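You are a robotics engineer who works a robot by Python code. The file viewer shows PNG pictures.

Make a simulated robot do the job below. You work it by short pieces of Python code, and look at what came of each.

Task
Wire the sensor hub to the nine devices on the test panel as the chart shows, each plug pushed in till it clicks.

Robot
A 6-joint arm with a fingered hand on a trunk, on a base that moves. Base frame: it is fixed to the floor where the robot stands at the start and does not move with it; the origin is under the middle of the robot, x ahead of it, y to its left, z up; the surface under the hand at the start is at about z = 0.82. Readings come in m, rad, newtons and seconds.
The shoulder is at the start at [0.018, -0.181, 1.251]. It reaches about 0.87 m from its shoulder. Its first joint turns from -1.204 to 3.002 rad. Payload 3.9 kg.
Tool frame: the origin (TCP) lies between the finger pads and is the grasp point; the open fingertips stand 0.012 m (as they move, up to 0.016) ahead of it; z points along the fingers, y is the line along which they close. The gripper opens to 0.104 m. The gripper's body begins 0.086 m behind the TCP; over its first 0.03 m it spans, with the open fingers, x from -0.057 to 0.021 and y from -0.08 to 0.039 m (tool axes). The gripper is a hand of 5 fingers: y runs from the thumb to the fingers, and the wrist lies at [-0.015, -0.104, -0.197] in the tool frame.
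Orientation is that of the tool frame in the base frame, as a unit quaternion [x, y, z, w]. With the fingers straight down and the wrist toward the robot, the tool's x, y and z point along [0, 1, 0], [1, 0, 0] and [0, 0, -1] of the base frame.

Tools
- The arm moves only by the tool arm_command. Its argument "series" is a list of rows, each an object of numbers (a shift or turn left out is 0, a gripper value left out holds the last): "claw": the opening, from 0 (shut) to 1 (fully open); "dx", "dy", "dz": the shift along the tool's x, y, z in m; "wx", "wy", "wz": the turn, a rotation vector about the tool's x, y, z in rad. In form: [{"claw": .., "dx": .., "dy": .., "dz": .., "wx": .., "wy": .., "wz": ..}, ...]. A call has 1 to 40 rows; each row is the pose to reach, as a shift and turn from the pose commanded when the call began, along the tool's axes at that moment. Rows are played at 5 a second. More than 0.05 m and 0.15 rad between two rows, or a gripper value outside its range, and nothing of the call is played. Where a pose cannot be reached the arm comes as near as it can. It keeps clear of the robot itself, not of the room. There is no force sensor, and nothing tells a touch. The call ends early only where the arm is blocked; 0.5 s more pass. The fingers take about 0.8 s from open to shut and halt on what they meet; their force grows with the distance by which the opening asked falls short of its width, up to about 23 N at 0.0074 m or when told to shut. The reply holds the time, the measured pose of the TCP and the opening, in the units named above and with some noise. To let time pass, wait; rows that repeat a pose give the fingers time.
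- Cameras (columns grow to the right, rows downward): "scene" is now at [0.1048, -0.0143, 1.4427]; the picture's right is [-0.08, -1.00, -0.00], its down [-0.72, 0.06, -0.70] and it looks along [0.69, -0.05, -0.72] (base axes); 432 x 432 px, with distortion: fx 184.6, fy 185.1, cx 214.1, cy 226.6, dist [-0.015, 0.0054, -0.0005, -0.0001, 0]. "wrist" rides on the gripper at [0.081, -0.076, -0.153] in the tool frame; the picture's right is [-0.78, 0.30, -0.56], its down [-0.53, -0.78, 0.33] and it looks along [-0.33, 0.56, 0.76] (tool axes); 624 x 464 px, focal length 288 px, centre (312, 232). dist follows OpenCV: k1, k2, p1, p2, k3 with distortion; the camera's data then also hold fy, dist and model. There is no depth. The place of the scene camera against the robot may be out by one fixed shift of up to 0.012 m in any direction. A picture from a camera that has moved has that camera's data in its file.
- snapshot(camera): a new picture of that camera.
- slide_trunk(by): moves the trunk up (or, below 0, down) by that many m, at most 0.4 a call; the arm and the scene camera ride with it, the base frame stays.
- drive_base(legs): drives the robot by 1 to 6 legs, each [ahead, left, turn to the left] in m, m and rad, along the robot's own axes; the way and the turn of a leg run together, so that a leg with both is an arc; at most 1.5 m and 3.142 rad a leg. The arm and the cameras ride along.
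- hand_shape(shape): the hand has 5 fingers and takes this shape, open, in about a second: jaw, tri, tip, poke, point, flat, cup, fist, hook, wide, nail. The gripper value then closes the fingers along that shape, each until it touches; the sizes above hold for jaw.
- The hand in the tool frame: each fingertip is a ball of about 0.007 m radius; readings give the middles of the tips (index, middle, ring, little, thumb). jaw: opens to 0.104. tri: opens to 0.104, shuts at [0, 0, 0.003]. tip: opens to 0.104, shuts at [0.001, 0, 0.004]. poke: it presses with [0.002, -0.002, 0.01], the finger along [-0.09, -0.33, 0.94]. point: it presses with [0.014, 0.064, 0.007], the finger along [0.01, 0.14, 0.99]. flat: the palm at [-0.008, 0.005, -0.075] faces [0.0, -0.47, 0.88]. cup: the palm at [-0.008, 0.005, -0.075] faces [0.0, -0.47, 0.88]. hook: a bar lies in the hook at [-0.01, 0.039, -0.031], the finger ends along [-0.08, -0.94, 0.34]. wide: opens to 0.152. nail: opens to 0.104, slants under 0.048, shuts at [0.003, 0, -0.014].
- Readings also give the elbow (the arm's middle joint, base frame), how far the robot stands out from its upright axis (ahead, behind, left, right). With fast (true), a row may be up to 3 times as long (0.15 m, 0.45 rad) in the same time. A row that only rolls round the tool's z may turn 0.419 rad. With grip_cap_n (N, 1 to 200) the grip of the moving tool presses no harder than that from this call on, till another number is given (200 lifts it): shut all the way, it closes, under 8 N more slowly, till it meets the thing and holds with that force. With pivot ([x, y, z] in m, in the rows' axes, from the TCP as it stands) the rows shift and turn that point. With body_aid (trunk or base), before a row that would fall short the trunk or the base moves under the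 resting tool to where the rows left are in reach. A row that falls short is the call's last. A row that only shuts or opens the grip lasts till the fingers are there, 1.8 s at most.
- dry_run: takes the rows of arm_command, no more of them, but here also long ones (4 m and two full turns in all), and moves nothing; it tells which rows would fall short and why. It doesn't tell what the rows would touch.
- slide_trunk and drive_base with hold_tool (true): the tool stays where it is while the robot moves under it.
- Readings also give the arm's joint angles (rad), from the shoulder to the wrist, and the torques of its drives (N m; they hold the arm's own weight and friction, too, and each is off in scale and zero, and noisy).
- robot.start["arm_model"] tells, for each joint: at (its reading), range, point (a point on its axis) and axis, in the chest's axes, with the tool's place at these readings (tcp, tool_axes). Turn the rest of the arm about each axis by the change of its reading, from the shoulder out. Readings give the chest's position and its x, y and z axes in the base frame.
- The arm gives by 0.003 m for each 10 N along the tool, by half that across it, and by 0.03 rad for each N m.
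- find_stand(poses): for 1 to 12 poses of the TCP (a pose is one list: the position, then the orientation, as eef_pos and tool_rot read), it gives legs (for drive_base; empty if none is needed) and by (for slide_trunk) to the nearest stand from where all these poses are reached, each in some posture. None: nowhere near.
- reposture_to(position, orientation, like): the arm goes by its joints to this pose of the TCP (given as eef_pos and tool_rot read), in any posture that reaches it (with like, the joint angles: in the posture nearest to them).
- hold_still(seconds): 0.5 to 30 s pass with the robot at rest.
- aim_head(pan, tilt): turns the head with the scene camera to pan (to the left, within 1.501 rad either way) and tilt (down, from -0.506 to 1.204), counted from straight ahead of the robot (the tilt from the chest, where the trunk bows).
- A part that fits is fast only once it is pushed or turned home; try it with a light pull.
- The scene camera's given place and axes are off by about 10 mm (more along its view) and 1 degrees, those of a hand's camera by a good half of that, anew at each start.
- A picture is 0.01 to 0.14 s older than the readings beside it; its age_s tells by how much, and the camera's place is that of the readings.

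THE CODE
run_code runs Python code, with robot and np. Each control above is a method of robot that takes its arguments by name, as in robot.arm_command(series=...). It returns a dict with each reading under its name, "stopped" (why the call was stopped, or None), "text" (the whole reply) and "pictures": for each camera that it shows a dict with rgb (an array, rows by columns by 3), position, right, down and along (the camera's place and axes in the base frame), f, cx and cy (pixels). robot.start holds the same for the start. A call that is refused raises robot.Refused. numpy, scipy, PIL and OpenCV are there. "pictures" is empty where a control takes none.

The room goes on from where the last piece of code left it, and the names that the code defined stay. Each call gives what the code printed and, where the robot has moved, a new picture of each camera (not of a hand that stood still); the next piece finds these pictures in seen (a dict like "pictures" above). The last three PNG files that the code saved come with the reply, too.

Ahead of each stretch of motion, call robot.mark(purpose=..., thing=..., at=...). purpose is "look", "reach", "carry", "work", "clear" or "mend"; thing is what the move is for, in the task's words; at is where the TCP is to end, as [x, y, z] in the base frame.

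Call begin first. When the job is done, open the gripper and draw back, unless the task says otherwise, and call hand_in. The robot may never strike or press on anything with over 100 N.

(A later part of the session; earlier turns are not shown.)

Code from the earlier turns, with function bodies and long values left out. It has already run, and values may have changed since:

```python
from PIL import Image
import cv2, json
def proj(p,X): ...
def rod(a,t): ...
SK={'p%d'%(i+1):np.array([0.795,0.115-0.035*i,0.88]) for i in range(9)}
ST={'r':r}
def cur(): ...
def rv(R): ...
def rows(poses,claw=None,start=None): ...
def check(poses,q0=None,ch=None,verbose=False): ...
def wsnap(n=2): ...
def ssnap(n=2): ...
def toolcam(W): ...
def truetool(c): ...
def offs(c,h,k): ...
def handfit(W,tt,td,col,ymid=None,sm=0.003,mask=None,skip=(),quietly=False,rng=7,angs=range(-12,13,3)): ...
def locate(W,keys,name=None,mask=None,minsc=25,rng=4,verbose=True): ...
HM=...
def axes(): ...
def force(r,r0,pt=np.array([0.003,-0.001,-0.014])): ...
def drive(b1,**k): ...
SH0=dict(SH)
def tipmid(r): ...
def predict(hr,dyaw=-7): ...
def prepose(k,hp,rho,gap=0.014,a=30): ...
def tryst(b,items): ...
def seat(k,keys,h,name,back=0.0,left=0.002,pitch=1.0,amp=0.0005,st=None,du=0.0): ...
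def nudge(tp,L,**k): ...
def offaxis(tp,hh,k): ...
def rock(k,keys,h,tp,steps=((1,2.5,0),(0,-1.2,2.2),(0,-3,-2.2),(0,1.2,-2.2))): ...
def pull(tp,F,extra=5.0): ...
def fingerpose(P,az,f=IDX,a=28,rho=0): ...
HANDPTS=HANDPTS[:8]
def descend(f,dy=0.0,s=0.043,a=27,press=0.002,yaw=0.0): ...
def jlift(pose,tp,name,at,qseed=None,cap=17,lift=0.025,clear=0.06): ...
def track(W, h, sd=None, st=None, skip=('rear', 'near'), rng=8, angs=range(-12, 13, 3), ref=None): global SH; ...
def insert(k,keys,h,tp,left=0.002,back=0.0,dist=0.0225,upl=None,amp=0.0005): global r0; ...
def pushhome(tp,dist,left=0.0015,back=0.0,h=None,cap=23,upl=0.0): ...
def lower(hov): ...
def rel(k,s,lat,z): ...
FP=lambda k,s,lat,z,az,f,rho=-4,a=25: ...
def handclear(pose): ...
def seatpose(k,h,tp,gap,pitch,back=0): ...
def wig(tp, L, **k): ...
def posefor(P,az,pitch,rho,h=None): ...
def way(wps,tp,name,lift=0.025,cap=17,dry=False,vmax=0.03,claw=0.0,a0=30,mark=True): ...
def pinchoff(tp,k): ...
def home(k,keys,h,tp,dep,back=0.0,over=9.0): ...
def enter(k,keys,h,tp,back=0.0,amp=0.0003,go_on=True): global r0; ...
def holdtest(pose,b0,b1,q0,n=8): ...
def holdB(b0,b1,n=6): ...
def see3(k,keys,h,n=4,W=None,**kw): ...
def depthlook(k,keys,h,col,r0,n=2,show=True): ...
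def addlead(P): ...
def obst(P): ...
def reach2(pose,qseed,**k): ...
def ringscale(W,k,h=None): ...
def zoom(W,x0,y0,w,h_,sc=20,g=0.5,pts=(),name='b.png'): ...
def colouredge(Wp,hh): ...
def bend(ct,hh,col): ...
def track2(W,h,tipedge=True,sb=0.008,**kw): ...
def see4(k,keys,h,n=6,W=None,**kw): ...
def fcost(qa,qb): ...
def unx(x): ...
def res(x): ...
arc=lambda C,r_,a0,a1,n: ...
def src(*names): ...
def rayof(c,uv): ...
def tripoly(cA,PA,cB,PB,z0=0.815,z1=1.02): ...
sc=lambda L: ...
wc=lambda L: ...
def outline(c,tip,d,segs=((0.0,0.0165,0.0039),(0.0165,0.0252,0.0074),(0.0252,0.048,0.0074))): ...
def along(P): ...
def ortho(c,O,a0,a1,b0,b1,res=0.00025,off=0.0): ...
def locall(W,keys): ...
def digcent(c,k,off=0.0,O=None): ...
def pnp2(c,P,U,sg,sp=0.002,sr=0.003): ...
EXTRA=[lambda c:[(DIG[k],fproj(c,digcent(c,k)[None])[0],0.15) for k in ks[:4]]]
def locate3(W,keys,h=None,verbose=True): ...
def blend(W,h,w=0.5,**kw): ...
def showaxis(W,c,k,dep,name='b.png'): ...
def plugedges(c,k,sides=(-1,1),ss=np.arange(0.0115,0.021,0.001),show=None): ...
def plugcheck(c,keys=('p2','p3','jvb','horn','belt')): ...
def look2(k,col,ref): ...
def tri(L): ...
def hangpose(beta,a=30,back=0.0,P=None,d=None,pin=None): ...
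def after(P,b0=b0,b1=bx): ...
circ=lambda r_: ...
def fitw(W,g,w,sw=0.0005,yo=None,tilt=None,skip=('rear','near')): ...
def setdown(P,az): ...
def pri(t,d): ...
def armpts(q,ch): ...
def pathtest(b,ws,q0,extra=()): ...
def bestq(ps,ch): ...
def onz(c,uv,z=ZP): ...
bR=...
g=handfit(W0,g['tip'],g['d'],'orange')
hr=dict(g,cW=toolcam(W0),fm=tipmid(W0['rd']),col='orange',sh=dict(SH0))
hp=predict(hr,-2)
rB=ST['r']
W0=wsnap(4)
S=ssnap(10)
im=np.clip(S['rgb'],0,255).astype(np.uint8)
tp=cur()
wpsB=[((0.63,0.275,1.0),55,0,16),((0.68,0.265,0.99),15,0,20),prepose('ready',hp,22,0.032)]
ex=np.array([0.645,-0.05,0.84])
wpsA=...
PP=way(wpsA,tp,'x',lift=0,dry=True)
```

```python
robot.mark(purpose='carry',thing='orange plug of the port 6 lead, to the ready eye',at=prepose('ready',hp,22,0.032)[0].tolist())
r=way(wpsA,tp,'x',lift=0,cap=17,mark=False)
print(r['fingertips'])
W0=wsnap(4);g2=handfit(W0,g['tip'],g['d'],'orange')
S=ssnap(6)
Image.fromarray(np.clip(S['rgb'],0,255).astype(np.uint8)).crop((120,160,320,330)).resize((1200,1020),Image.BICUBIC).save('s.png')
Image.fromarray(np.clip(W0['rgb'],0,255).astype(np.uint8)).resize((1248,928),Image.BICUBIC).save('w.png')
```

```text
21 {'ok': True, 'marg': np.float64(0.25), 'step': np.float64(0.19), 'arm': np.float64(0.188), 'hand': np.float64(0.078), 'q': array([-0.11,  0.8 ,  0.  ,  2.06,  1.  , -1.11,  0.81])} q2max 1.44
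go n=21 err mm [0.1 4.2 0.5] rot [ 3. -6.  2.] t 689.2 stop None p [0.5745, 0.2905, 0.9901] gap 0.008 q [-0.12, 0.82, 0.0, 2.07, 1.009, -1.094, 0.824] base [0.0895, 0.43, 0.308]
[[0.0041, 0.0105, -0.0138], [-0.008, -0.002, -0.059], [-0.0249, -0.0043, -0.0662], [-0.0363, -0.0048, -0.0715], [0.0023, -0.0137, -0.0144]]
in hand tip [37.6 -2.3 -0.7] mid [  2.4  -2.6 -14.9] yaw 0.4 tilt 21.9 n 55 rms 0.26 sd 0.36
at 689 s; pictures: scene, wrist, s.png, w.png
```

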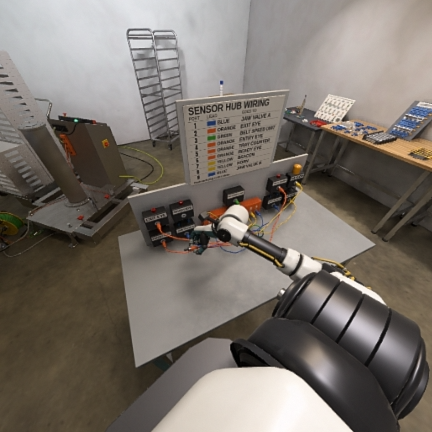

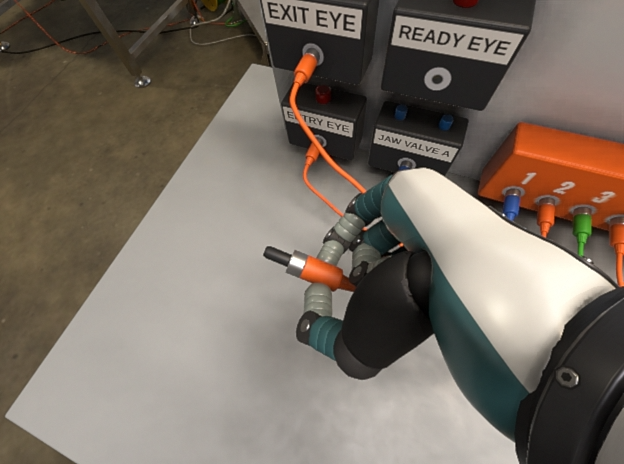

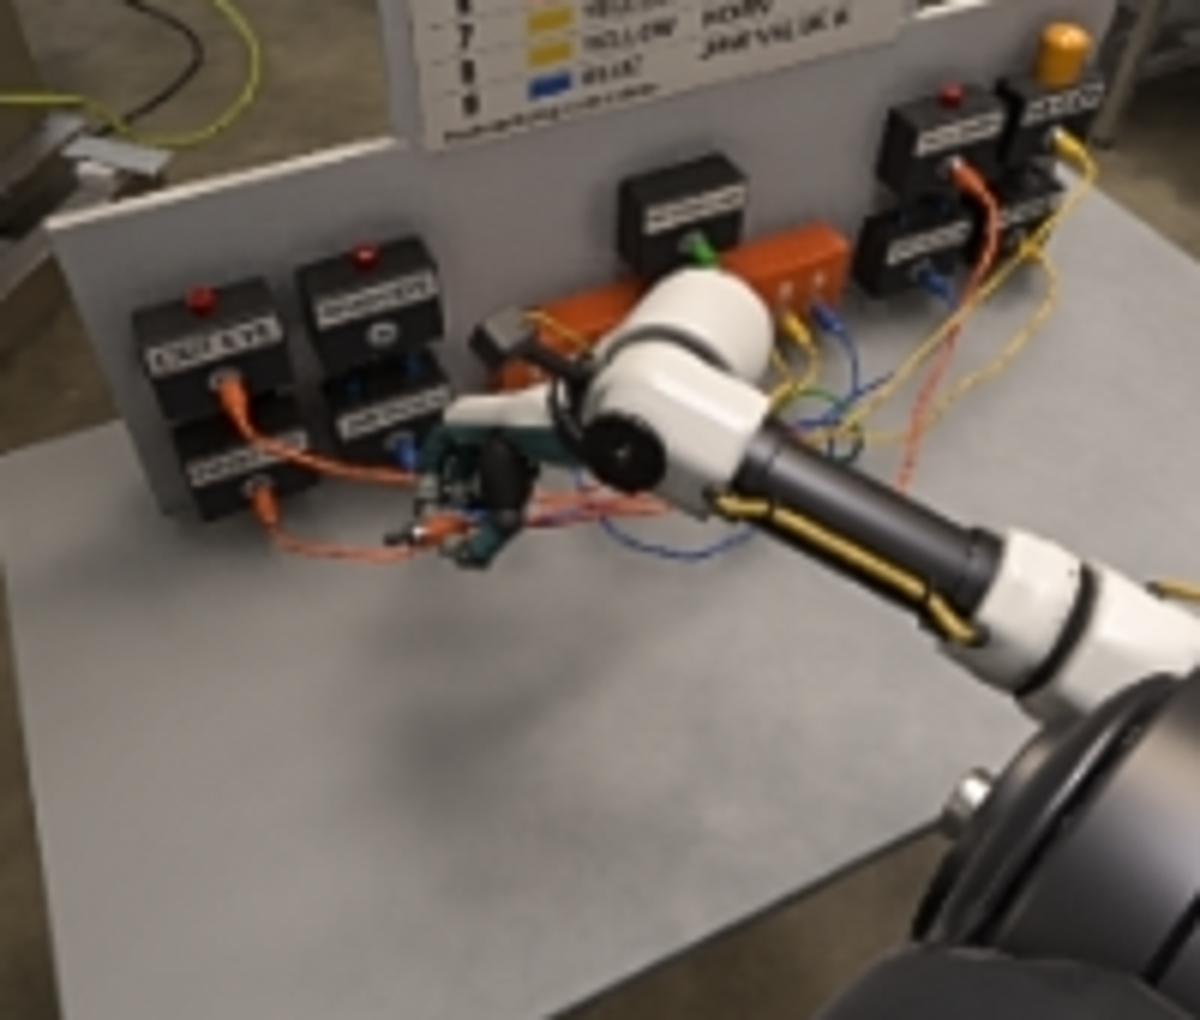

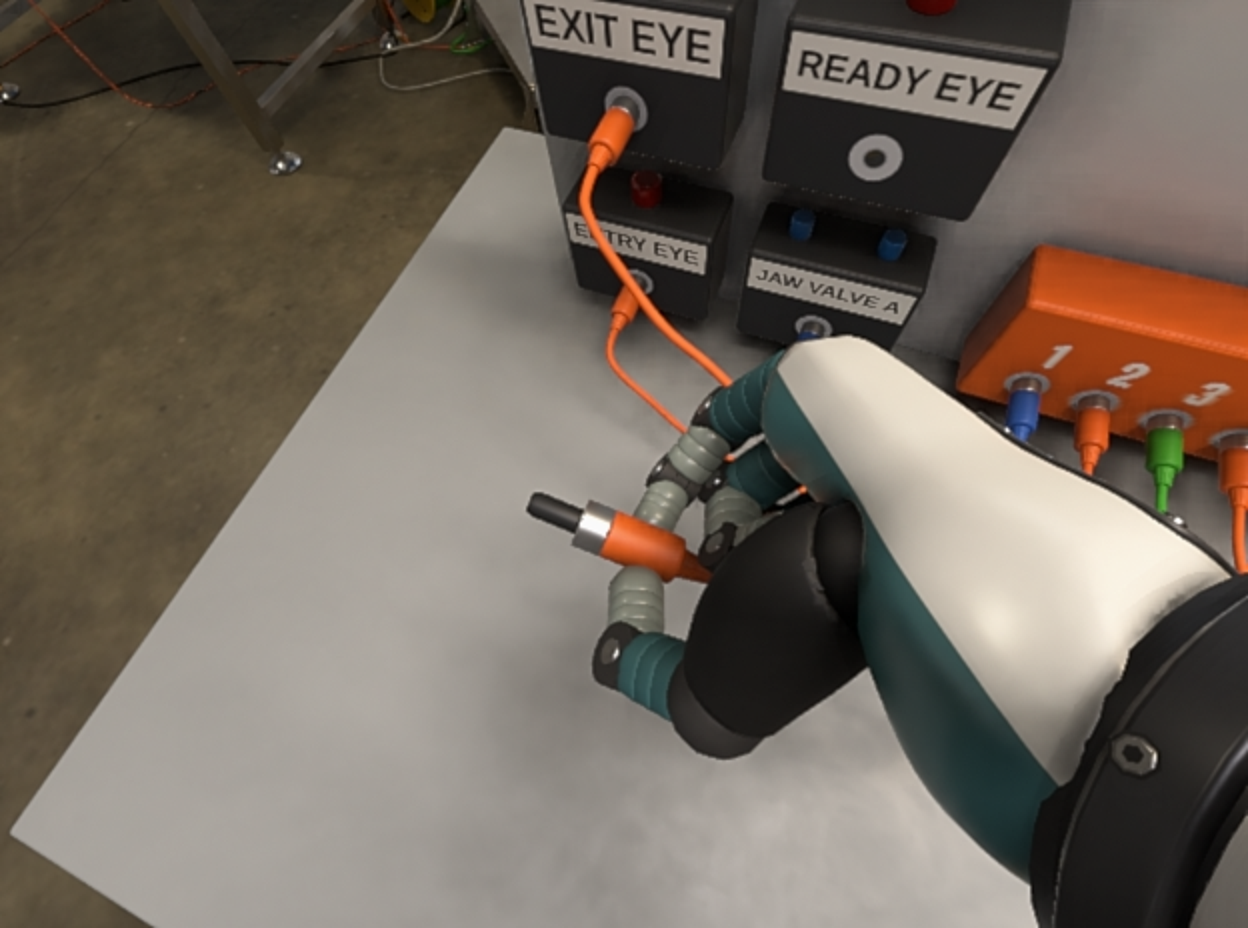

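```python
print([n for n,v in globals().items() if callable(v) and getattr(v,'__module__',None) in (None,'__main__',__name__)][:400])
print(ST['r']['joint torques'],ST['r']['joint angles'])
c=locate(W0,['ready'],mask=HM);tpn=truetool(c);print(tpn[0]-cur()[0],rv(cur()[1].T@tpn[1]))
```

```text
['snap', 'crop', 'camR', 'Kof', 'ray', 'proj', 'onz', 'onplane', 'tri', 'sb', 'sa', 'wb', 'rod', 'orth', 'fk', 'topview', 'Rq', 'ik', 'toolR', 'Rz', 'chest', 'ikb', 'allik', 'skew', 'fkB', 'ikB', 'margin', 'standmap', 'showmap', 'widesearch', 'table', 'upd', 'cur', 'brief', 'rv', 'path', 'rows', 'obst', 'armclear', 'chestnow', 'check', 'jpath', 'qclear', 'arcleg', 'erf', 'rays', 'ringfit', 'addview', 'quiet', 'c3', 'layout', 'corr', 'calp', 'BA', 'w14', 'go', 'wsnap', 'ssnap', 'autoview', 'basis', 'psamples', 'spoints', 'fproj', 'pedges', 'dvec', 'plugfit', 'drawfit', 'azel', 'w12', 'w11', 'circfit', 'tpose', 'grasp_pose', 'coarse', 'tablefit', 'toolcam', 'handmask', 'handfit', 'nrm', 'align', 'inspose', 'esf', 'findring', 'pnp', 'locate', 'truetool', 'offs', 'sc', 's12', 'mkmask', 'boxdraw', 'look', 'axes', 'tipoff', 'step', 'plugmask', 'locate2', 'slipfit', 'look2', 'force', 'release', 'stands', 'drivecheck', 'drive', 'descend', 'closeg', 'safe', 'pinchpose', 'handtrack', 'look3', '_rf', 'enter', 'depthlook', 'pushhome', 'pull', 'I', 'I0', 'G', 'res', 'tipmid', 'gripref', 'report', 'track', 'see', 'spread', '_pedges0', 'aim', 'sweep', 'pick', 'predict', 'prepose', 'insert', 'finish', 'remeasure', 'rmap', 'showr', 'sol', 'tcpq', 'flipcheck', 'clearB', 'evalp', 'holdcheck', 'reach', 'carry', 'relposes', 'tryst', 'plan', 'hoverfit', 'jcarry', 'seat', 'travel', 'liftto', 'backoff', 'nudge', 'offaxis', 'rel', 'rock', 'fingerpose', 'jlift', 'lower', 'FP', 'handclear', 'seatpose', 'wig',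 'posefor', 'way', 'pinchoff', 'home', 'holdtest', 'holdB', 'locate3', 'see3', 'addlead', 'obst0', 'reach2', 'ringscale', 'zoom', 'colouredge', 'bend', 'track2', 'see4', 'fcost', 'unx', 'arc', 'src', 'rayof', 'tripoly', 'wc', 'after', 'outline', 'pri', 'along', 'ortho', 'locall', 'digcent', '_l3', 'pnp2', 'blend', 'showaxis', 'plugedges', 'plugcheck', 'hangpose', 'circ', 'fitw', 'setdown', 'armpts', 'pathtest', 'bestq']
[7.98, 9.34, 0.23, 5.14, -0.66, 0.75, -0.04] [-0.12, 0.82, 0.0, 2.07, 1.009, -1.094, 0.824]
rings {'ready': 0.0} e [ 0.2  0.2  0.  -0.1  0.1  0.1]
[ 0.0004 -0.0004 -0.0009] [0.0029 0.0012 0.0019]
at 689 s; pictures: none, as the robot has not moved
```

```python
gA=g2;WA=W0
hr=dict(g2,cW=toolcam(W0),fm=tipmid(W0['rd']),col='orange',sh=dict(SH0));hp=predict(hr,-4)
tp=cur()
pp=prepose('ready',hp,22,0.034)
wpsB=[((0.61,0.31,1.005),70,4,14),((0.655,0.298,1.003),35,0,18),pp]
PP=way(wpsB,tp,'x',lift=0,dry=True)
for p,R in PP:
    d=R@hr['d'];b=p+R@(hr['tip']-0.062*hr['d']);v=ex-b
    print(p.round(3),'tip',(p+R@hr['tip']).round(3),'az %.0f pitch %.0f'%(np.degrees(np.arctan2(d[1],d[0])),np.degrees(np.arcsin(d[2]))),'L %.3f'%np.linalg.norm(v),'angle of lead %.0f'%np.degrees(np.arccos(-d@v/np.linalg.norm(v))),handclear((p,R)).min())
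print(robot.dry_run(series=rows(PP,0.0,tp))['text'])
# exit lead by the two cameras
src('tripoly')
```

```text
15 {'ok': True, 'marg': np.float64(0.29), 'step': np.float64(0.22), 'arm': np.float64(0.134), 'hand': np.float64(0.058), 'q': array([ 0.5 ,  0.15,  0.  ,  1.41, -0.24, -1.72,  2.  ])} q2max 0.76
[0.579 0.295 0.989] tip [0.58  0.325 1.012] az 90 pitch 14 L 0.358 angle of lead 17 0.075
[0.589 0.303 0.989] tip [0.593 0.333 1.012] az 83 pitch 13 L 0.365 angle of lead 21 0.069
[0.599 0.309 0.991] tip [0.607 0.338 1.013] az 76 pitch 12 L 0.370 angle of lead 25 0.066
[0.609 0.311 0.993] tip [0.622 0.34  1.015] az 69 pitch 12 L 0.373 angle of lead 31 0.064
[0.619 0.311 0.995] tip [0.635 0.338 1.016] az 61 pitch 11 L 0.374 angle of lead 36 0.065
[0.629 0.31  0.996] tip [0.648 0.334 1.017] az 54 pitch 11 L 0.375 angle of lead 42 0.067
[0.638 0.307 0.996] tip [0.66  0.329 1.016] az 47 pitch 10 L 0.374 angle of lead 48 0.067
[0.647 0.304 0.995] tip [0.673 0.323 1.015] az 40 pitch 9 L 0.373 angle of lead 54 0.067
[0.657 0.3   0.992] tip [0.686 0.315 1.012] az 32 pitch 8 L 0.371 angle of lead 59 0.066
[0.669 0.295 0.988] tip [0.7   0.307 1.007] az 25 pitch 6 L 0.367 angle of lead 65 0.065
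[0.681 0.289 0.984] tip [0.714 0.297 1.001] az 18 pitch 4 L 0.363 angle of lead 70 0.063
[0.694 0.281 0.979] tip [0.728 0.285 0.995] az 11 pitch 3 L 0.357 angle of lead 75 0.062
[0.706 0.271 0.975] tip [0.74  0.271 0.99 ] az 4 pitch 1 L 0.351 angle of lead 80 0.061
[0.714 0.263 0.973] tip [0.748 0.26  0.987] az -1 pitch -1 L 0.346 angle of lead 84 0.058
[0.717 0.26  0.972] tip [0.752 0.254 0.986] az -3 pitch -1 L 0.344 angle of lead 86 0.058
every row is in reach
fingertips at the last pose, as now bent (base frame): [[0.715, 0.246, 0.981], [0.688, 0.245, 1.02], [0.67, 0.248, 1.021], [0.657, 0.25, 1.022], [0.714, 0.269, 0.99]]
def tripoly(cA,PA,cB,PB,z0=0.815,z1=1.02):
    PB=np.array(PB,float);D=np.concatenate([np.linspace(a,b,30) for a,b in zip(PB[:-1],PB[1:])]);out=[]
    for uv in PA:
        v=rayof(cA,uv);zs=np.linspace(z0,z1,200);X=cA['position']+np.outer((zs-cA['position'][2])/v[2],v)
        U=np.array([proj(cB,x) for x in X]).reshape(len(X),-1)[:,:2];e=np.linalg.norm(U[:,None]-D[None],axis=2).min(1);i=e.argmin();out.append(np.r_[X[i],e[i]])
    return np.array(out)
at 689 s; pictures: scene, wrist
```

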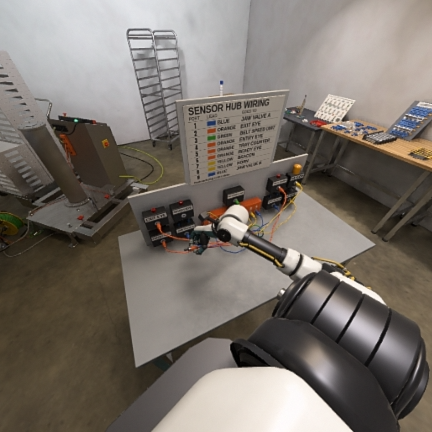

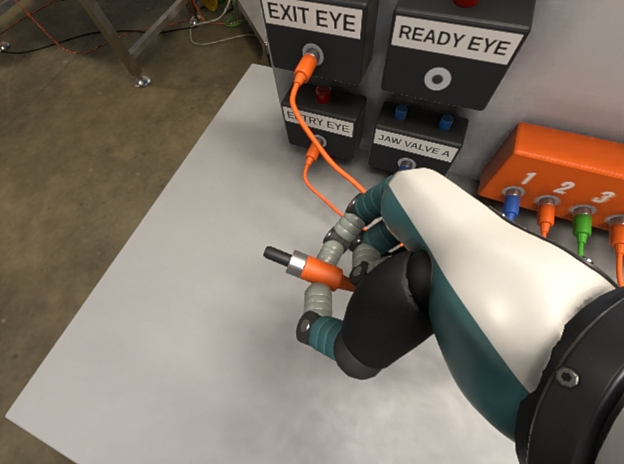

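```python
r=way(wpsB,tp,'x',lift=0,cap=17,mark=False)
print(r['fingertips'])
KEYS=['ready'];print(EXTRA)
W,c,h,tp=see4('ready',KEYS,hp)
Image.fromarray(np.clip(W['rgb'],0,255).astype(np.uint8)).resize((1248,928),Image.BICUBIC).save('w.png')
```

```text
15 {'ok': True, 'marg': np.float64(0.29), 'step': np.float64(0.22), 'arm': np.float64(0.134), 'hand': np.float64(0.058), 'q': array([ 0.5 ,  0.15,  0.  ,  1.41, -0.24, -1.72,  2.  ])} q2max 0.76
go n=15 err mm [-1.6 -2.1  1.4] rot [4. 3. 3.] t 693.3 stop None p [0.7186, 0.2616, 0.9705] gap 0.0074 q [0.503, 0.138, 0.0, 1.424, -0.253, -1.73, 1.995] base [0.0895, 0.43, 0.308]
[[0.0027, 0.0101, -0.0144], [-0.008, -0.002, -0.059], [-0.0258, -0.0042, -0.0653], [-0.0363, -0.0048, -0.0715], [0.0011, -0.0127, -0.0156]]
[None]
track tip [38.  -6.3 -4.7] s 37.8 axis-tips [ 0.3  1.1 -0.3] yaw -9.4 tilt 16.4 n 48 rms 0.22 sd [0.11 0.16 0.28]
   tip off ref plane: free -3.9 used -3.8 (tip edges 5)
  with bend -8.1 (sd 0.04, bias 1.0) tip [37.6 -5.7 -3.5] s 37.7 axis-tips [ 0.5  0.7 -1.2] yaw -7.6 tilt 19.9 n 48 rms 0.28 sd [0.13 0.17 0.3 ]
rings {'ready': 0.0} e [ 0.4 -0.8  0.2  0.3  0.2  0.1] sd z 1.9
tip vs ready: gap 33.2 left -2.3 up 0.9 | axis yaw 2.9 pitch 3.6
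at 693 s; pictures: scene, wrist, a.png, w.png
```

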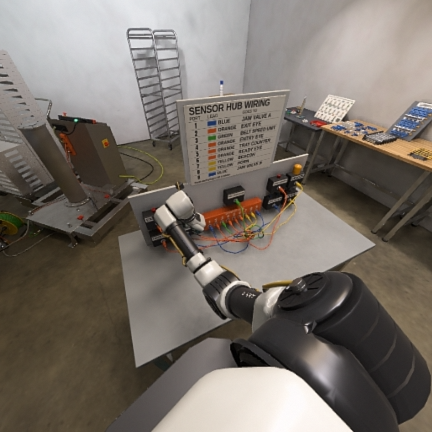

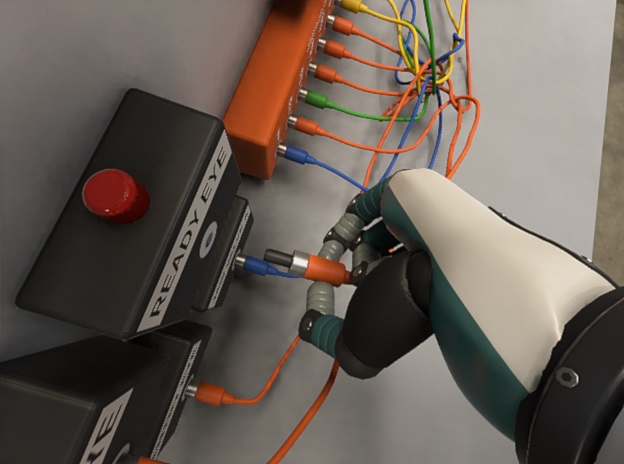

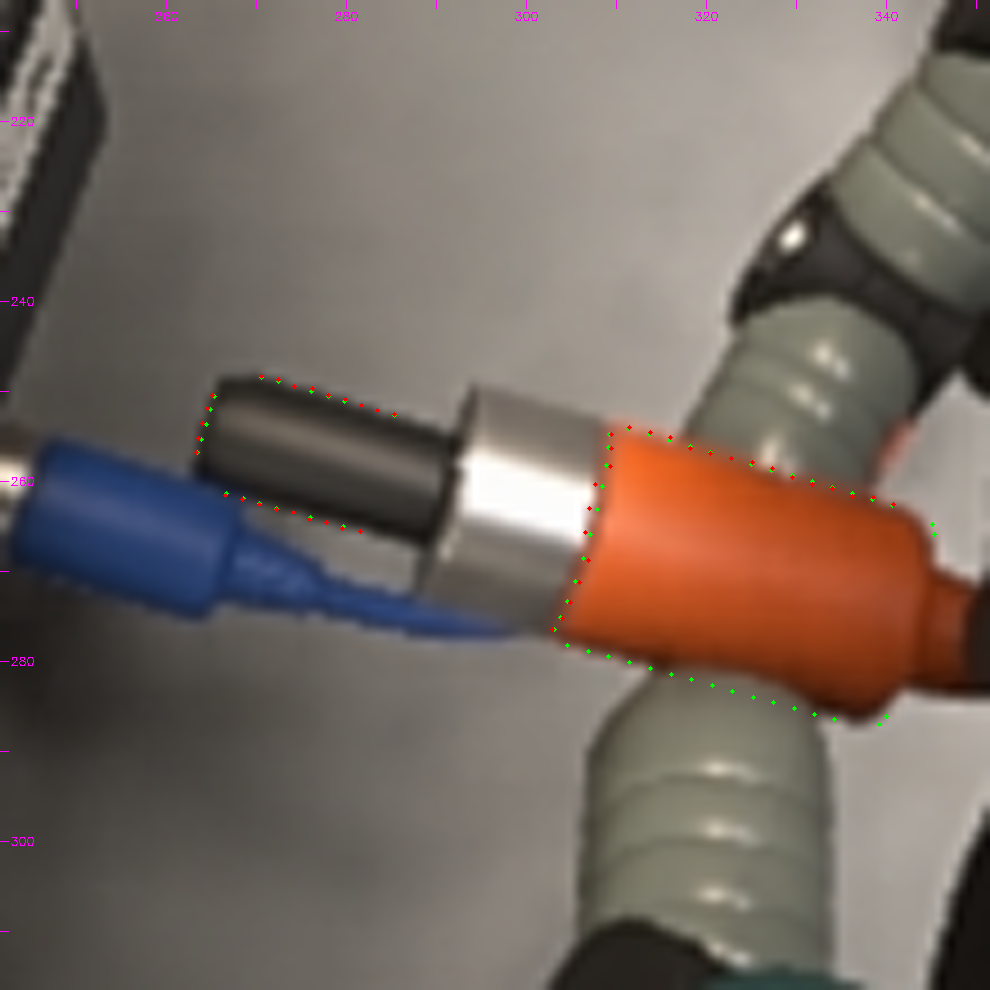

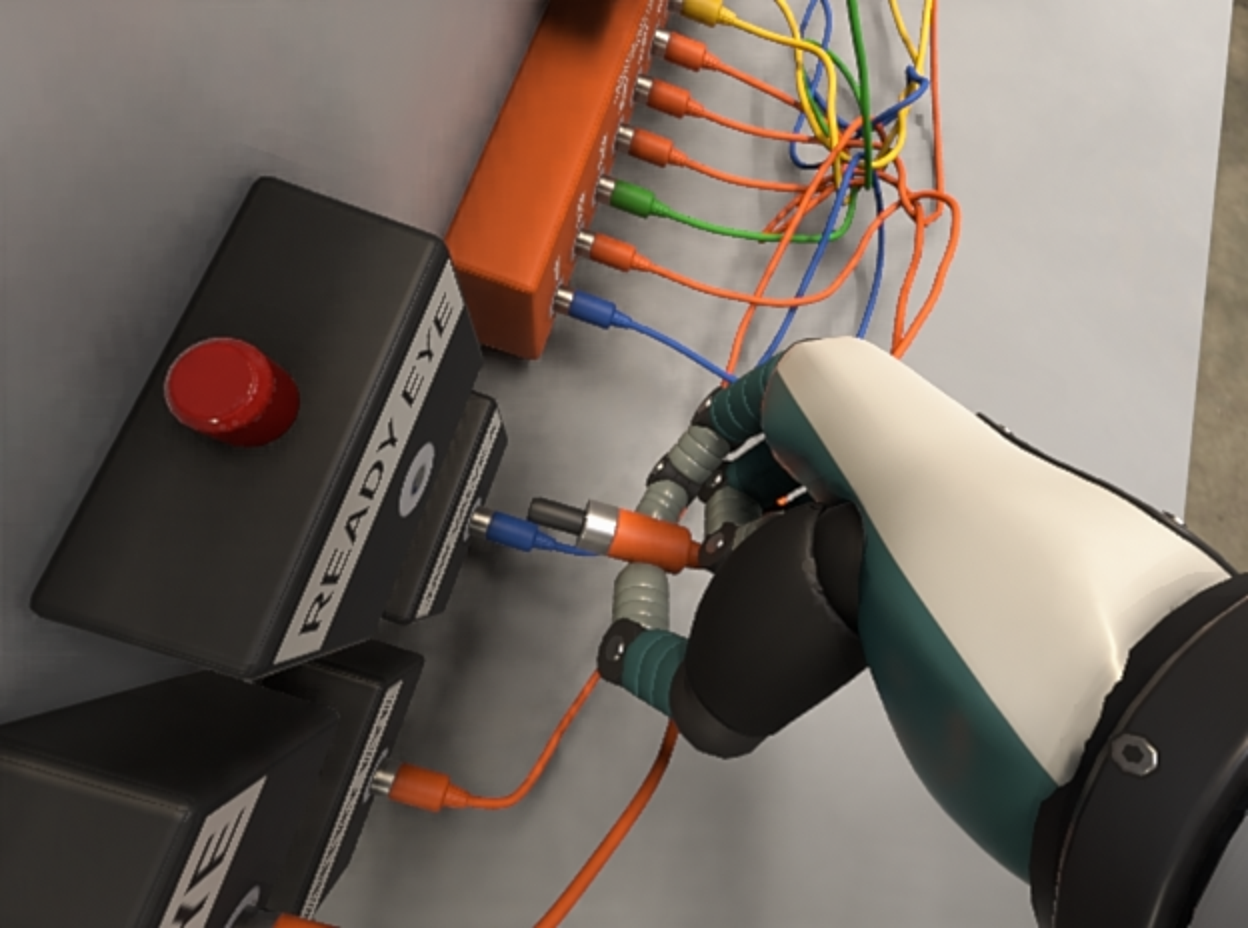

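```python
S=ssnap(10)
Image.fromarray(np.clip(S['rgb'],0,255).astype(np.uint8)).crop((160,195,290,285)).resize((1300,900),Image.BICUBIC).save('s.png')
W=wsnap(10);W32=W
Image.fromarray(np.clip(W['rgb'],0,255).astype(np.uint8)).crop((330,0,510,200)).resize((1080,1200),Image.BICUBIC).save('w.png')
h2=track2(W,h);c=locate3(W,KEYS,h2);tp=offs(c,h2,'ready')
gt=track(W,h2,st=0.006);offs(c,gt,'ready')
gf=handfit(W,gt['tip'],gt['d'],'orange');offs(c,gf,'ready')
plugcheck(c,('p1','p2','p3','jva','entry'))
print(W['rd']['joint torques'])
```

```text
track tip [38.  -6.3 -4.7] s 37.8 axis-tips [ 0.3  1.1 -0.3] yaw -9.4 tilt 16.4 n 48 rms 0.22 sd [0.11 0.16 0.28]
   tip off ref plane: free -3.9 used -3.8 (tip edges 5)
  with bend -8.0 (sd 0.04, bias 1.0) tip [37.6 -5.6 -3.4] s 37.7 axis-tips [ 0.5  0.7 -1.2] yaw -7.6 tilt 20.0 n 48 rms 0.29 sd [0.13 0.17 0.3 ]
rings {'ready': 0.0} e [ 0.4 -0.8  0.2  0.3  0.2  0.1] sd z 1.9
tip vs ready: gap 33.2 left -2.3 up 0.9 | axis yaw 2.9 pitch 3.5
track tip [38.  -6.3 -4.7] s 37.8 axis-tips [ 0.3  1.1 -0.3] yaw -9.4 tilt 16.4 n 48 rms 0.22 sd [0.11 0.16 0.28]
   tip off ref plane: free -3.9 used -3.8 (tip edges 5)
tip vs ready: gap 33.3 left -2.2 up 2.4 | axis yaw 3.3 pitch 7.4
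in hand tip [38.3 -6.7 -5.4] mid [  2.7  -1.4 -17.5] yaw -8.1 tilt 18.7 n 50 rms 0.21 sd 0.38
tip vs ready: gap 33.2 left -2.1 up 3.2 | axis yaw 2.9 pitch 4.9
p1 top -0.22 mid -0.63 | p2 top -0.41 mid -0.97 | p3 top -0.41 mid -1.07 | jva top -0.15 mid -0.47 | entry top -0.03 mid -0.24 | 
[15.12, 3.85, -0.11, 6.28, -1.04, 0.1, 0.05]
at 693 s; pictures: s.png, w.png
```

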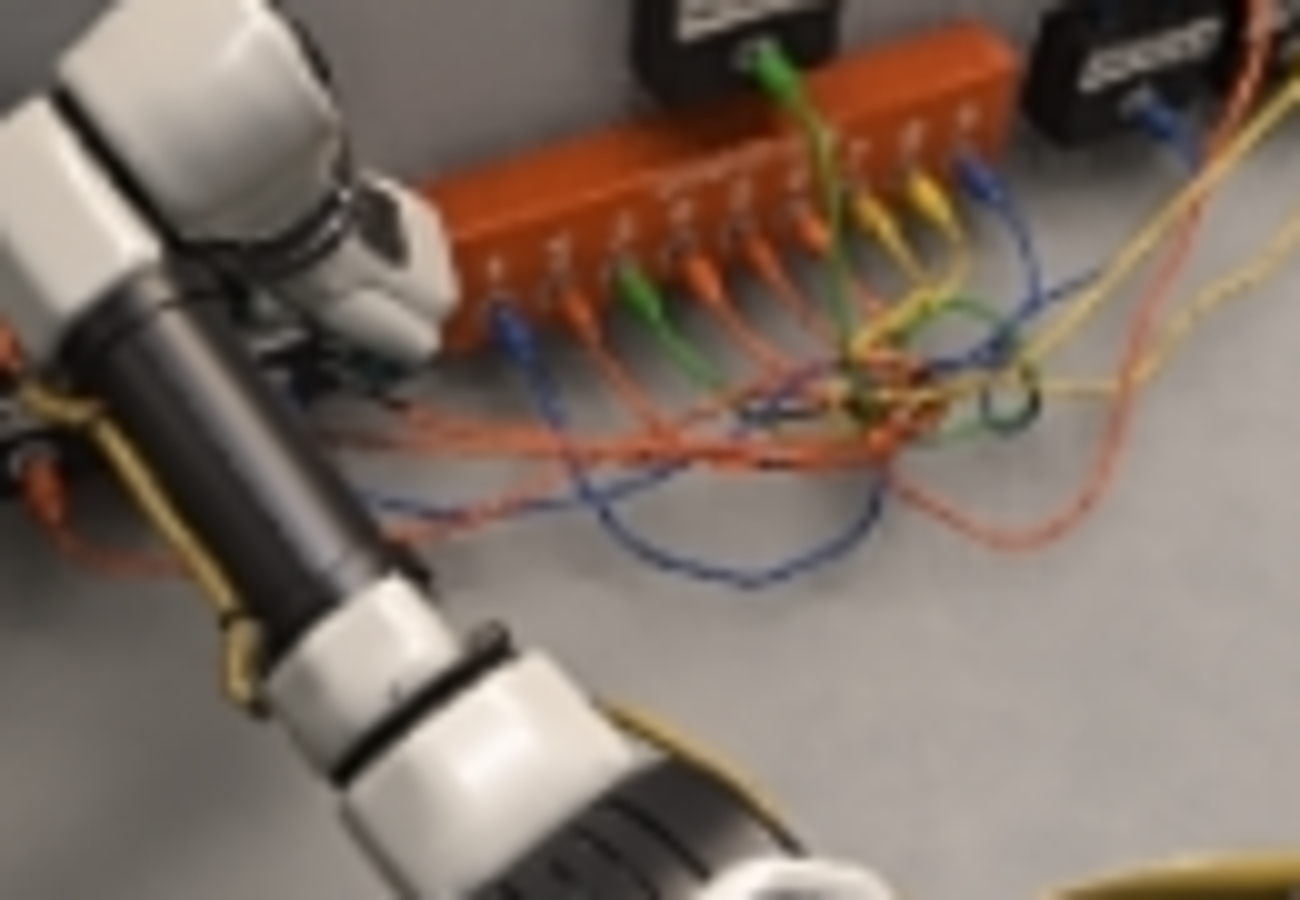

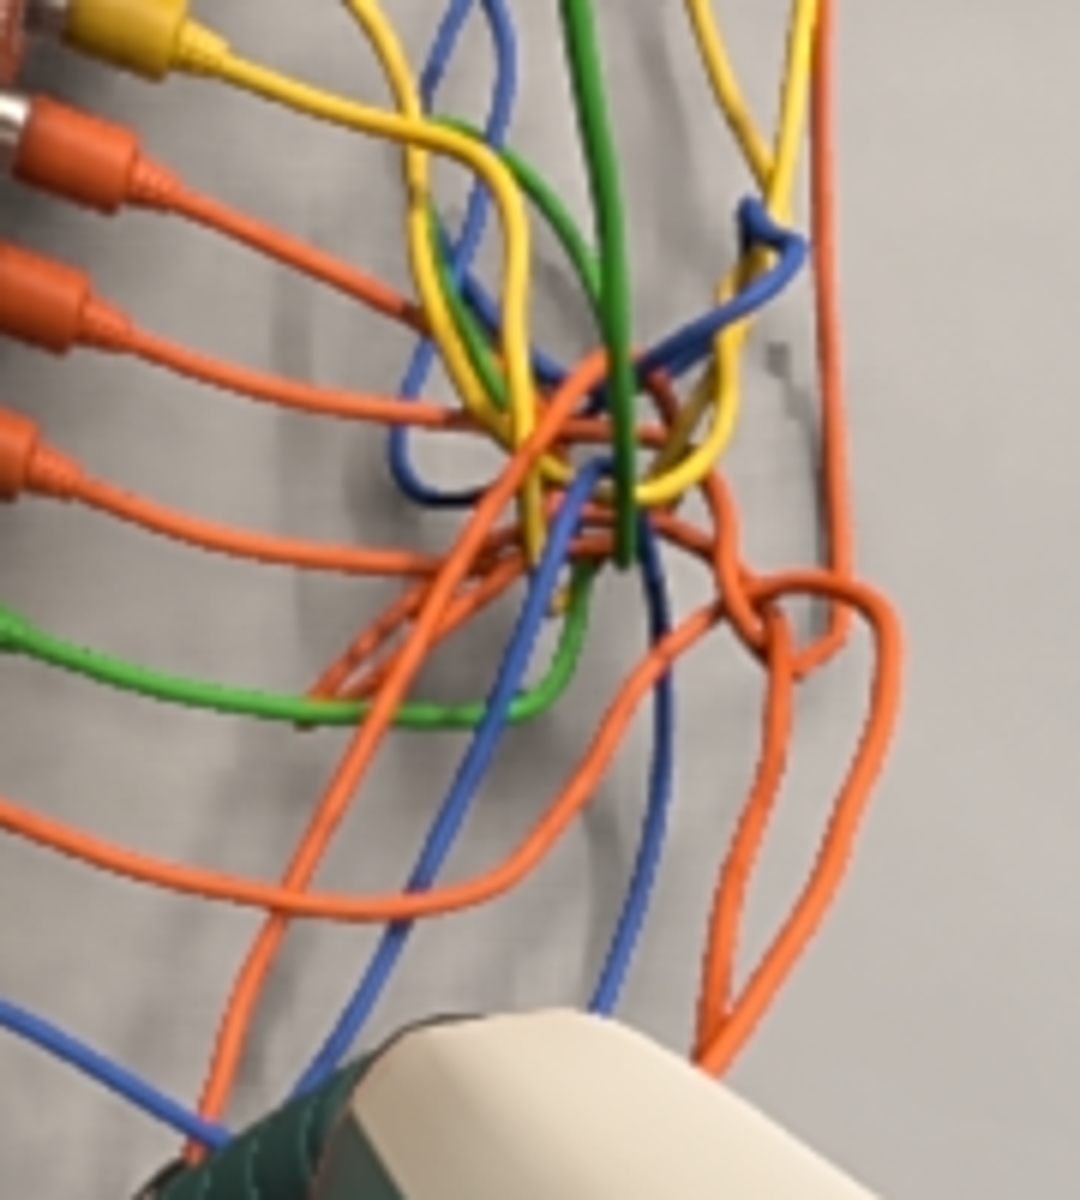

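```python
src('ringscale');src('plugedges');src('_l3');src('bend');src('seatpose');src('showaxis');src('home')
print(ringscale(c,'ready') if True else '')
```

```text
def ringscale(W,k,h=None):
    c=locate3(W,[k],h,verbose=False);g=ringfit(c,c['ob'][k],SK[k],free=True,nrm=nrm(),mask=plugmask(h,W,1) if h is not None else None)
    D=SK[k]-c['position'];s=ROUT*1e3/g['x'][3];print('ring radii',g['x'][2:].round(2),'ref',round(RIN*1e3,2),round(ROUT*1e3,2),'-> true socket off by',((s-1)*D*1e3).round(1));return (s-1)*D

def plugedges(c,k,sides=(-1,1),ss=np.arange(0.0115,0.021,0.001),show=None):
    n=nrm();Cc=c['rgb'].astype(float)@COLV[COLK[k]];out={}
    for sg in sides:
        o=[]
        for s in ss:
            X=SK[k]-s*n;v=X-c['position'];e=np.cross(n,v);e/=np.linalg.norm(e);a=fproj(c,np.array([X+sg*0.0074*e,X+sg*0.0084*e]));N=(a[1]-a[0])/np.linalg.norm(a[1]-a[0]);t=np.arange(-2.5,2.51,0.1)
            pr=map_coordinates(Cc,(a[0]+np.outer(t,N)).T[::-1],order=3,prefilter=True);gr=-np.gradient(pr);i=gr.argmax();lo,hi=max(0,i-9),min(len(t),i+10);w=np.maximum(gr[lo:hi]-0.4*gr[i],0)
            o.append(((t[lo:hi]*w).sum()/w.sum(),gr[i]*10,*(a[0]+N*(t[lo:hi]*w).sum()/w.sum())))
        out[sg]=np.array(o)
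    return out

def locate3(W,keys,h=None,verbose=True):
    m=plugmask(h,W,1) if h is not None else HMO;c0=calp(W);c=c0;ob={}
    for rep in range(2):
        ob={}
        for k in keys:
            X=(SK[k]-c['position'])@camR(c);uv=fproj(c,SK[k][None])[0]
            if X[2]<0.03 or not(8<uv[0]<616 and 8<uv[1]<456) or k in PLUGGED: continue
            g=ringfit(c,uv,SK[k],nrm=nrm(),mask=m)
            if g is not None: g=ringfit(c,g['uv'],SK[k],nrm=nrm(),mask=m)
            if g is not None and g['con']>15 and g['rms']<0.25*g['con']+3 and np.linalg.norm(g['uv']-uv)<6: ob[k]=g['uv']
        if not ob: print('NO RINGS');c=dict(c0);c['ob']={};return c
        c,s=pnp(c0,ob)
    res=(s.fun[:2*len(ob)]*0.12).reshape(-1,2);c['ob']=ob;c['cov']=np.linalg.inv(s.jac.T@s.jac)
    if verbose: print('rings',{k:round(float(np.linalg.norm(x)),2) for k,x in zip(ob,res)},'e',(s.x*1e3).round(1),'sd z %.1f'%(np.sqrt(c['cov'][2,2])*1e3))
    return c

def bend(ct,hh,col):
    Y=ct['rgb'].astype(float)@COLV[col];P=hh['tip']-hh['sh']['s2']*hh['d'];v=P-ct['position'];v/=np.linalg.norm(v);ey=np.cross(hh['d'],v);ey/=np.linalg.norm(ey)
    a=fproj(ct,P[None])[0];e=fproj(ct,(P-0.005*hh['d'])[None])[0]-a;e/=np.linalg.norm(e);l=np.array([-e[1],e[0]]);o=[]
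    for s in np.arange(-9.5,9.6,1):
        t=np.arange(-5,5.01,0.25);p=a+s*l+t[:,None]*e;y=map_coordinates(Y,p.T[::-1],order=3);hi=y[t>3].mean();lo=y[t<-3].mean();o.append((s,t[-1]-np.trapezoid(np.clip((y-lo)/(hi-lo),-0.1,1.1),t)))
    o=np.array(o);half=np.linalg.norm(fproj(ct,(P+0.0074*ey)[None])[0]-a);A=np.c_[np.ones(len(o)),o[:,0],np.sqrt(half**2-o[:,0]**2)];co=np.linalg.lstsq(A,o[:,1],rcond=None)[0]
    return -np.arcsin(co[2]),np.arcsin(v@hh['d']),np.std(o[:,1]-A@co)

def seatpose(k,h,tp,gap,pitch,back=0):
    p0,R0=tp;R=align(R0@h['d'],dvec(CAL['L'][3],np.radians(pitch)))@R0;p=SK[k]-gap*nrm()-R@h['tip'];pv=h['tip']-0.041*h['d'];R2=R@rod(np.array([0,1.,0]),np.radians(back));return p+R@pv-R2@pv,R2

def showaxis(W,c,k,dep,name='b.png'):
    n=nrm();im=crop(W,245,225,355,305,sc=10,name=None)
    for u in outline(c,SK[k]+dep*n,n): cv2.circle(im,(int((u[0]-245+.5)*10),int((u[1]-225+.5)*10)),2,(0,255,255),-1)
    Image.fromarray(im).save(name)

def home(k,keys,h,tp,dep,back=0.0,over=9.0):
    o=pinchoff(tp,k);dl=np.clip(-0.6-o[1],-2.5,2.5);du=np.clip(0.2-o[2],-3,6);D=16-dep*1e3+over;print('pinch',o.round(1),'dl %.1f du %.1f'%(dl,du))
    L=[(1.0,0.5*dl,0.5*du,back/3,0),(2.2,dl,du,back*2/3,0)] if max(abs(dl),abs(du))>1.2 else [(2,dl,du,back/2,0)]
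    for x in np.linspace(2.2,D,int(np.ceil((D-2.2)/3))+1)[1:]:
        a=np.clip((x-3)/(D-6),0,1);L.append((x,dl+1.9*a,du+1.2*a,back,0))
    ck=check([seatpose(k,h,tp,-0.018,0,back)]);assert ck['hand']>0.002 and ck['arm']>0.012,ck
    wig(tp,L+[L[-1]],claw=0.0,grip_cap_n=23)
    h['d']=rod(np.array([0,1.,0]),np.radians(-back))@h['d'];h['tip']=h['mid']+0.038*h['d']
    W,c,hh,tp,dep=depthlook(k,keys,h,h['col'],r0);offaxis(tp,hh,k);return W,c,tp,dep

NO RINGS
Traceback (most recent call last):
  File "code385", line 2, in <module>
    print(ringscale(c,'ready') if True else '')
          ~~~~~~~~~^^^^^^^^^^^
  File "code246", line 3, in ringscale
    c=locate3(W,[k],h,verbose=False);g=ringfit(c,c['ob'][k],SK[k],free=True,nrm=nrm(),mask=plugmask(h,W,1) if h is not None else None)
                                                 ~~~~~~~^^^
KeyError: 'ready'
at 693 s; pictures: none, as the robot has not moved
```

```python
print(ringscale(W,'ready',h2))
print(c['position'],(SK['ready']-c['position']),np.linalg.norm(SK['ready']-c['position']))
# joint fit with seated plugs' flanks
def edgeobs(c,ks):
    L=[]
    for k in ks:
        o=plugedges(c,k);a,b=o[-1],o[1]
        ok=(a[:,1]>8)&(b[:,1]>8)
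        print(k,'sides %.2f %.2f'%(a[:,0].mean(),b[:,0].mean()),'sd %.2f %.2f'%(a[:,0].std(),b[:,0].std()),'contrast %.0f %.0f'%(a[:,1].mean(),b[:,1].mean()),'uv',a[:,2:].mean(0).round(0))
        L.append((k,(b[:,0].mean()-a[:,0].mean())/2))
    return L
L0=edgeobs(c,('p1','p2','p3','p4','p5','jva','entry'))
# sensitivity: camera 1 mm farther along the line to the ring
v=(SK['ready']-c['position']);v/=np.linalg.norm(v)
c1=dict(c,position=c['position']-0.002*v);print('2 mm farther');L1=edgeobs(c1,('p1','p2','p3','p4','p5','jva','entry'))
print([(a[0],round(a[1],2),round(b[1],2)) for a,b in zip(L0,L1)])
```

```text
ring radii [ 4.68 11.31  0.31] ref 4.5 11.0 -> true socket off by [-1.2  0.4  4.6]
[-0.0012  0.0004  0.0046]
[0.7391 0.2716 1.1568] [ 0.0456 -0.0135 -0.1702] 0.17669231006212335
p1 sides 0.22 -1.04 sd 0.08 0.13 contrast 27 17 uv [294. 147.]
p2 sides 0.41 -1.54 sd 0.04 0.09 contrast 47 23 uv [304. 118.]
p3 sides 0.41 -1.74 sd 0.10 0.16 contrast 26 11 uv [314.  91.]
p4 sides 0.59 -1.44 sd 0.05 0.15 contrast 46 19 uv [324.  65.]
p5 sides 0.63 -1.22 sd 0.06 0.15 contrast 48 21 uv [333.  41.]
jva sides 0.15 -0.78 sd 0.07 0.11 contrast 23 15 uv [254. 257.]
entry sides 0.03 -0.45 sd 0.08 0.06 contrast 27 30 uv [208. 383.]
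2 mm farther
p1 sides 0.92 -1.63 sd 0.08 0.10 contrast 26 17 uv [294. 146.]
p2 sides 1.28 -1.99 sd 0.04 0.05 contrast 47 23 uv [304. 118.]
p3 sides 1.42 -2.07 sd 0.11 0.04 contrast 25 11 uv [314.  91.]
p4 sides 1.69 -2.04 sd 0.03 0.04 contrast 46 19 uv [323.  65.]
p5 sides 1.79 -2.03 sd 0.03 0.07 contrast 47 20 uv [332.  41.]
jva sides 0.15 -0.66 sd 0.08 0.13 contrast 23 15 uv [254. 257.]
entry sides -0.97 0.73 sd 0.08 0.07 contrast 27 30 uv [208. 383.]
[('p1', np.float64(-0.63), np.float64(-1.28)), ('p2', np.float64(-0.97), np.float64(-1.63)), ('p3', np.float64(-1.07), np.float64(-1.74)), ('p4', np.float64(-1.02), np.float64(-1.87)), ('p5', np.float64(-0.93), np.float64(-1.91)), ('jva', np.float64(-0.47), np.float64(-0.4)), ('entry', np.float64(-0.24), np.float64(0.85))]
at 693 s; pictures: none, as the robot has not moved
```

```python
h=blend(W,h2,0.8);tp=offs(c,h,'ready');print(h['tip'],np.degrees(np.arctan2(h['d'][2],h['d'][0])),np.degrees(np.arcsin(h['d'][1])))
for back in(0,3,6):
    for pitch in(1.5,3):
        sp=seatpose('ready',h,tp,-0.018,pitch,back);print(back,pitch,check([sp]),handclear(sp))
print(HANDPTS);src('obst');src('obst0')
```

```text
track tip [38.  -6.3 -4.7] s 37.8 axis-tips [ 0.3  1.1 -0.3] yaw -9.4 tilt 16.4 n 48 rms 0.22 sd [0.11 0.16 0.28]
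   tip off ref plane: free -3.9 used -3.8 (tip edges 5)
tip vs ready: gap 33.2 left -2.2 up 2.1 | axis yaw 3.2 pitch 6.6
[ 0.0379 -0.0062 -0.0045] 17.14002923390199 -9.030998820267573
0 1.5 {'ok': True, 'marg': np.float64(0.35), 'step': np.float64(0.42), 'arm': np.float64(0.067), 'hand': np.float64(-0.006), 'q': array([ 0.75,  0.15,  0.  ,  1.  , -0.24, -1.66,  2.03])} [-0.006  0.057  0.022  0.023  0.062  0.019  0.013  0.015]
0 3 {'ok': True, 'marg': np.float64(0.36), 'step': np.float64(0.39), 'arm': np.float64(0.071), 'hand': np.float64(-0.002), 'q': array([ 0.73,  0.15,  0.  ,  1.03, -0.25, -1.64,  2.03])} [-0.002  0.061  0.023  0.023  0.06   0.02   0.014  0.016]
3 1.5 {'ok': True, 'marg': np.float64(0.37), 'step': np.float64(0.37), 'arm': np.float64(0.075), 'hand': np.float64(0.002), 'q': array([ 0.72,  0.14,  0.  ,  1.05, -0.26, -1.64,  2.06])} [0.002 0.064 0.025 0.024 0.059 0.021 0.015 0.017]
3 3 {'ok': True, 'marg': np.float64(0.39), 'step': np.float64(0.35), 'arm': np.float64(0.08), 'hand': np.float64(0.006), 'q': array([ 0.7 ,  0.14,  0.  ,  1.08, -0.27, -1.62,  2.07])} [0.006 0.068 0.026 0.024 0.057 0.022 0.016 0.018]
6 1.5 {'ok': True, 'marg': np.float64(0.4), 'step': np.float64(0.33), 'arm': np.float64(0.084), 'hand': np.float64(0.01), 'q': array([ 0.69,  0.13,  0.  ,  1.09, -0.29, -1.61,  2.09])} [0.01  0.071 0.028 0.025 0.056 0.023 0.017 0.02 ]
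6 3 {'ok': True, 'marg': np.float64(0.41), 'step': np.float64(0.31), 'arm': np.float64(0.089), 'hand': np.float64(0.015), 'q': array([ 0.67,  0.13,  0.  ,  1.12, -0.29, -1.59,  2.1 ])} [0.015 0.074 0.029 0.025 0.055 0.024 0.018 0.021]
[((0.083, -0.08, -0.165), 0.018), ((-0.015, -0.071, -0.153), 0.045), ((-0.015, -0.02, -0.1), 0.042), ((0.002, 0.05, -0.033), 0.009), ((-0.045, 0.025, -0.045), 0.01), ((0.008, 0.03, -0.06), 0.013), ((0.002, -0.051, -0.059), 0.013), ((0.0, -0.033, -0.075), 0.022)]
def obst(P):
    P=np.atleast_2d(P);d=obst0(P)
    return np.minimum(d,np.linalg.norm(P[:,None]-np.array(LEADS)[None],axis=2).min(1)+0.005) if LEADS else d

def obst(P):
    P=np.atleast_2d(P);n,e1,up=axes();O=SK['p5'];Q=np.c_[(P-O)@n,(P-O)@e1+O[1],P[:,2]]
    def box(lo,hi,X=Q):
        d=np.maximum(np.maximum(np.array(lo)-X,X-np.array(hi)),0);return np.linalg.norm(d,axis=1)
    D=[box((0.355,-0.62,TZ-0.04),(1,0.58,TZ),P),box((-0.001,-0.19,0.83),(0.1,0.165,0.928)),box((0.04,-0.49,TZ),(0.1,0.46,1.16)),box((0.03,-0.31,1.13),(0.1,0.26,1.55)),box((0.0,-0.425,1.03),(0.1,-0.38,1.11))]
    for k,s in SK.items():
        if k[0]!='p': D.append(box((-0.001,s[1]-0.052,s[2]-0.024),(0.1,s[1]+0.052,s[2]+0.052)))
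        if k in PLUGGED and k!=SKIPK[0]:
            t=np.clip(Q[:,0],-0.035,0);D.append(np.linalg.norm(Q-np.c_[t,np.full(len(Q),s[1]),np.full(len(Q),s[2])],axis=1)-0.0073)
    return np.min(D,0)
at 693 s; pictures: none, as the robot has not moved
```

```python
n,e1,up=axes();O=SK['p5']
def Qc(P): return np.array([(P-O)@n,(P-O)@e1+O[1],P[2]])
for roll in(0,-6,-12):
  for back in(0,3,6,9):
    p0,R0=tp;R1=rod(n,np.radians(roll))@R0;tpx=(p0,R1)
    sp=seatpose('ready',h,tpx,-0.018,1.5,back);ck=check([sp]);print(roll,back,Qc(sp[0]+sp[1]@np.array(HANDPTS[0][0])).round(3),handclear(sp)[0],ck['arm'],ck['marg'],ck['q'])
im=np.clip(S['rgb'],0,255).astype(np.uint8)
Sc=S
im2=Image.fromarray(im).crop((115,85,235,235)).resize((960,1200),Image.BICUBIC);A=np.array(im2)
def dr(P,col):
    u=proj(Sc,P);cv2.circle(A,(int((u[0]-115+.5)*8),int((u[1]-85+.5)*8)),3,col,-1)
def fromQ(a,y,z): 
    P=O+a*n+(y-O[1])*e1;P[2]=z;return P
for y in np.arange(0.1,0.461,0.02):
    dr(fromQ(0.04,y,1.16),(255,0,255));dr(fromQ(0.04,y,1.12),(0,255,255))
for z in np.arange(1.13,1.5,0.02): dr(fromQ(0.03,0.26,z),(255,0,255));dr(fromQ(0.03,0.22,z),(0,255,255))
for k in SK: dr(SK[k],(0,255,0))
Image.fromarray(A).save('s.png')
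```

```text
0 0 [0.021 0.267 1.169] -0.006 0.067 0.35 [ 0.75  0.15  0.    1.   -0.24 -1.66  2.03]
0 3 [0.012 0.268 1.171] 0.002 0.075 0.37 [ 0.72  0.14  0.    1.05 -0.26 -1.64  2.06]
0 6 [0.003 0.269 1.172] 0.01 0.084 0.4 [ 0.69  0.13  0.    1.09 -0.29 -1.61  2.09]
0 9 [-0.006  0.27   1.173] 0.019 0.093 0.42 [ 0.66  0.13  0.    1.13 -0.31 -1.58  2.13]
-6 0 [0.021 0.286 1.167] 0.002 0.069 0.37 [ 0.77  0.11  0.    0.95 -0.37 -1.64  2.03]
-6 3 [0.012 0.287 1.169] 0.011 0.077 0.39 [ 0.73  0.1   0.    1.   -0.4  -1.62  2.07]
-6 6 [0.003 0.288 1.17 ] 0.02 0.085 0.42 [ 0.7   0.1   0.    1.04 -0.42 -1.59  2.1 ]
-6 9 [-0.006  0.289  1.171] 0.028 0.093 0.44 [ 0.67  0.09  0.    1.07 -0.45 -1.56  2.13]
-12 0 [0.021 0.305 1.163] 0.001 0.068 0.39 [ 0.78  0.08  0.    0.89 -0.5  -1.62  2.05]
-12 3 [0.012 0.306 1.165] 0.01 0.076 0.41 [ 0.74  0.07  0.    0.93 -0.52 -1.6   2.08]
-12 6 [0.003 0.307 1.166] 0.019 0.084 0.44 [ 0.71  0.07  0.    0.98 -0.55 -1.57  2.11]
-12 9 [-0.005  0.308  1.166] 0.028 0.087 0.46 [ 0.68  0.06  0.    1.01 -0.57 -1.54  2.15]
at 693 s; pictures: s.png
```

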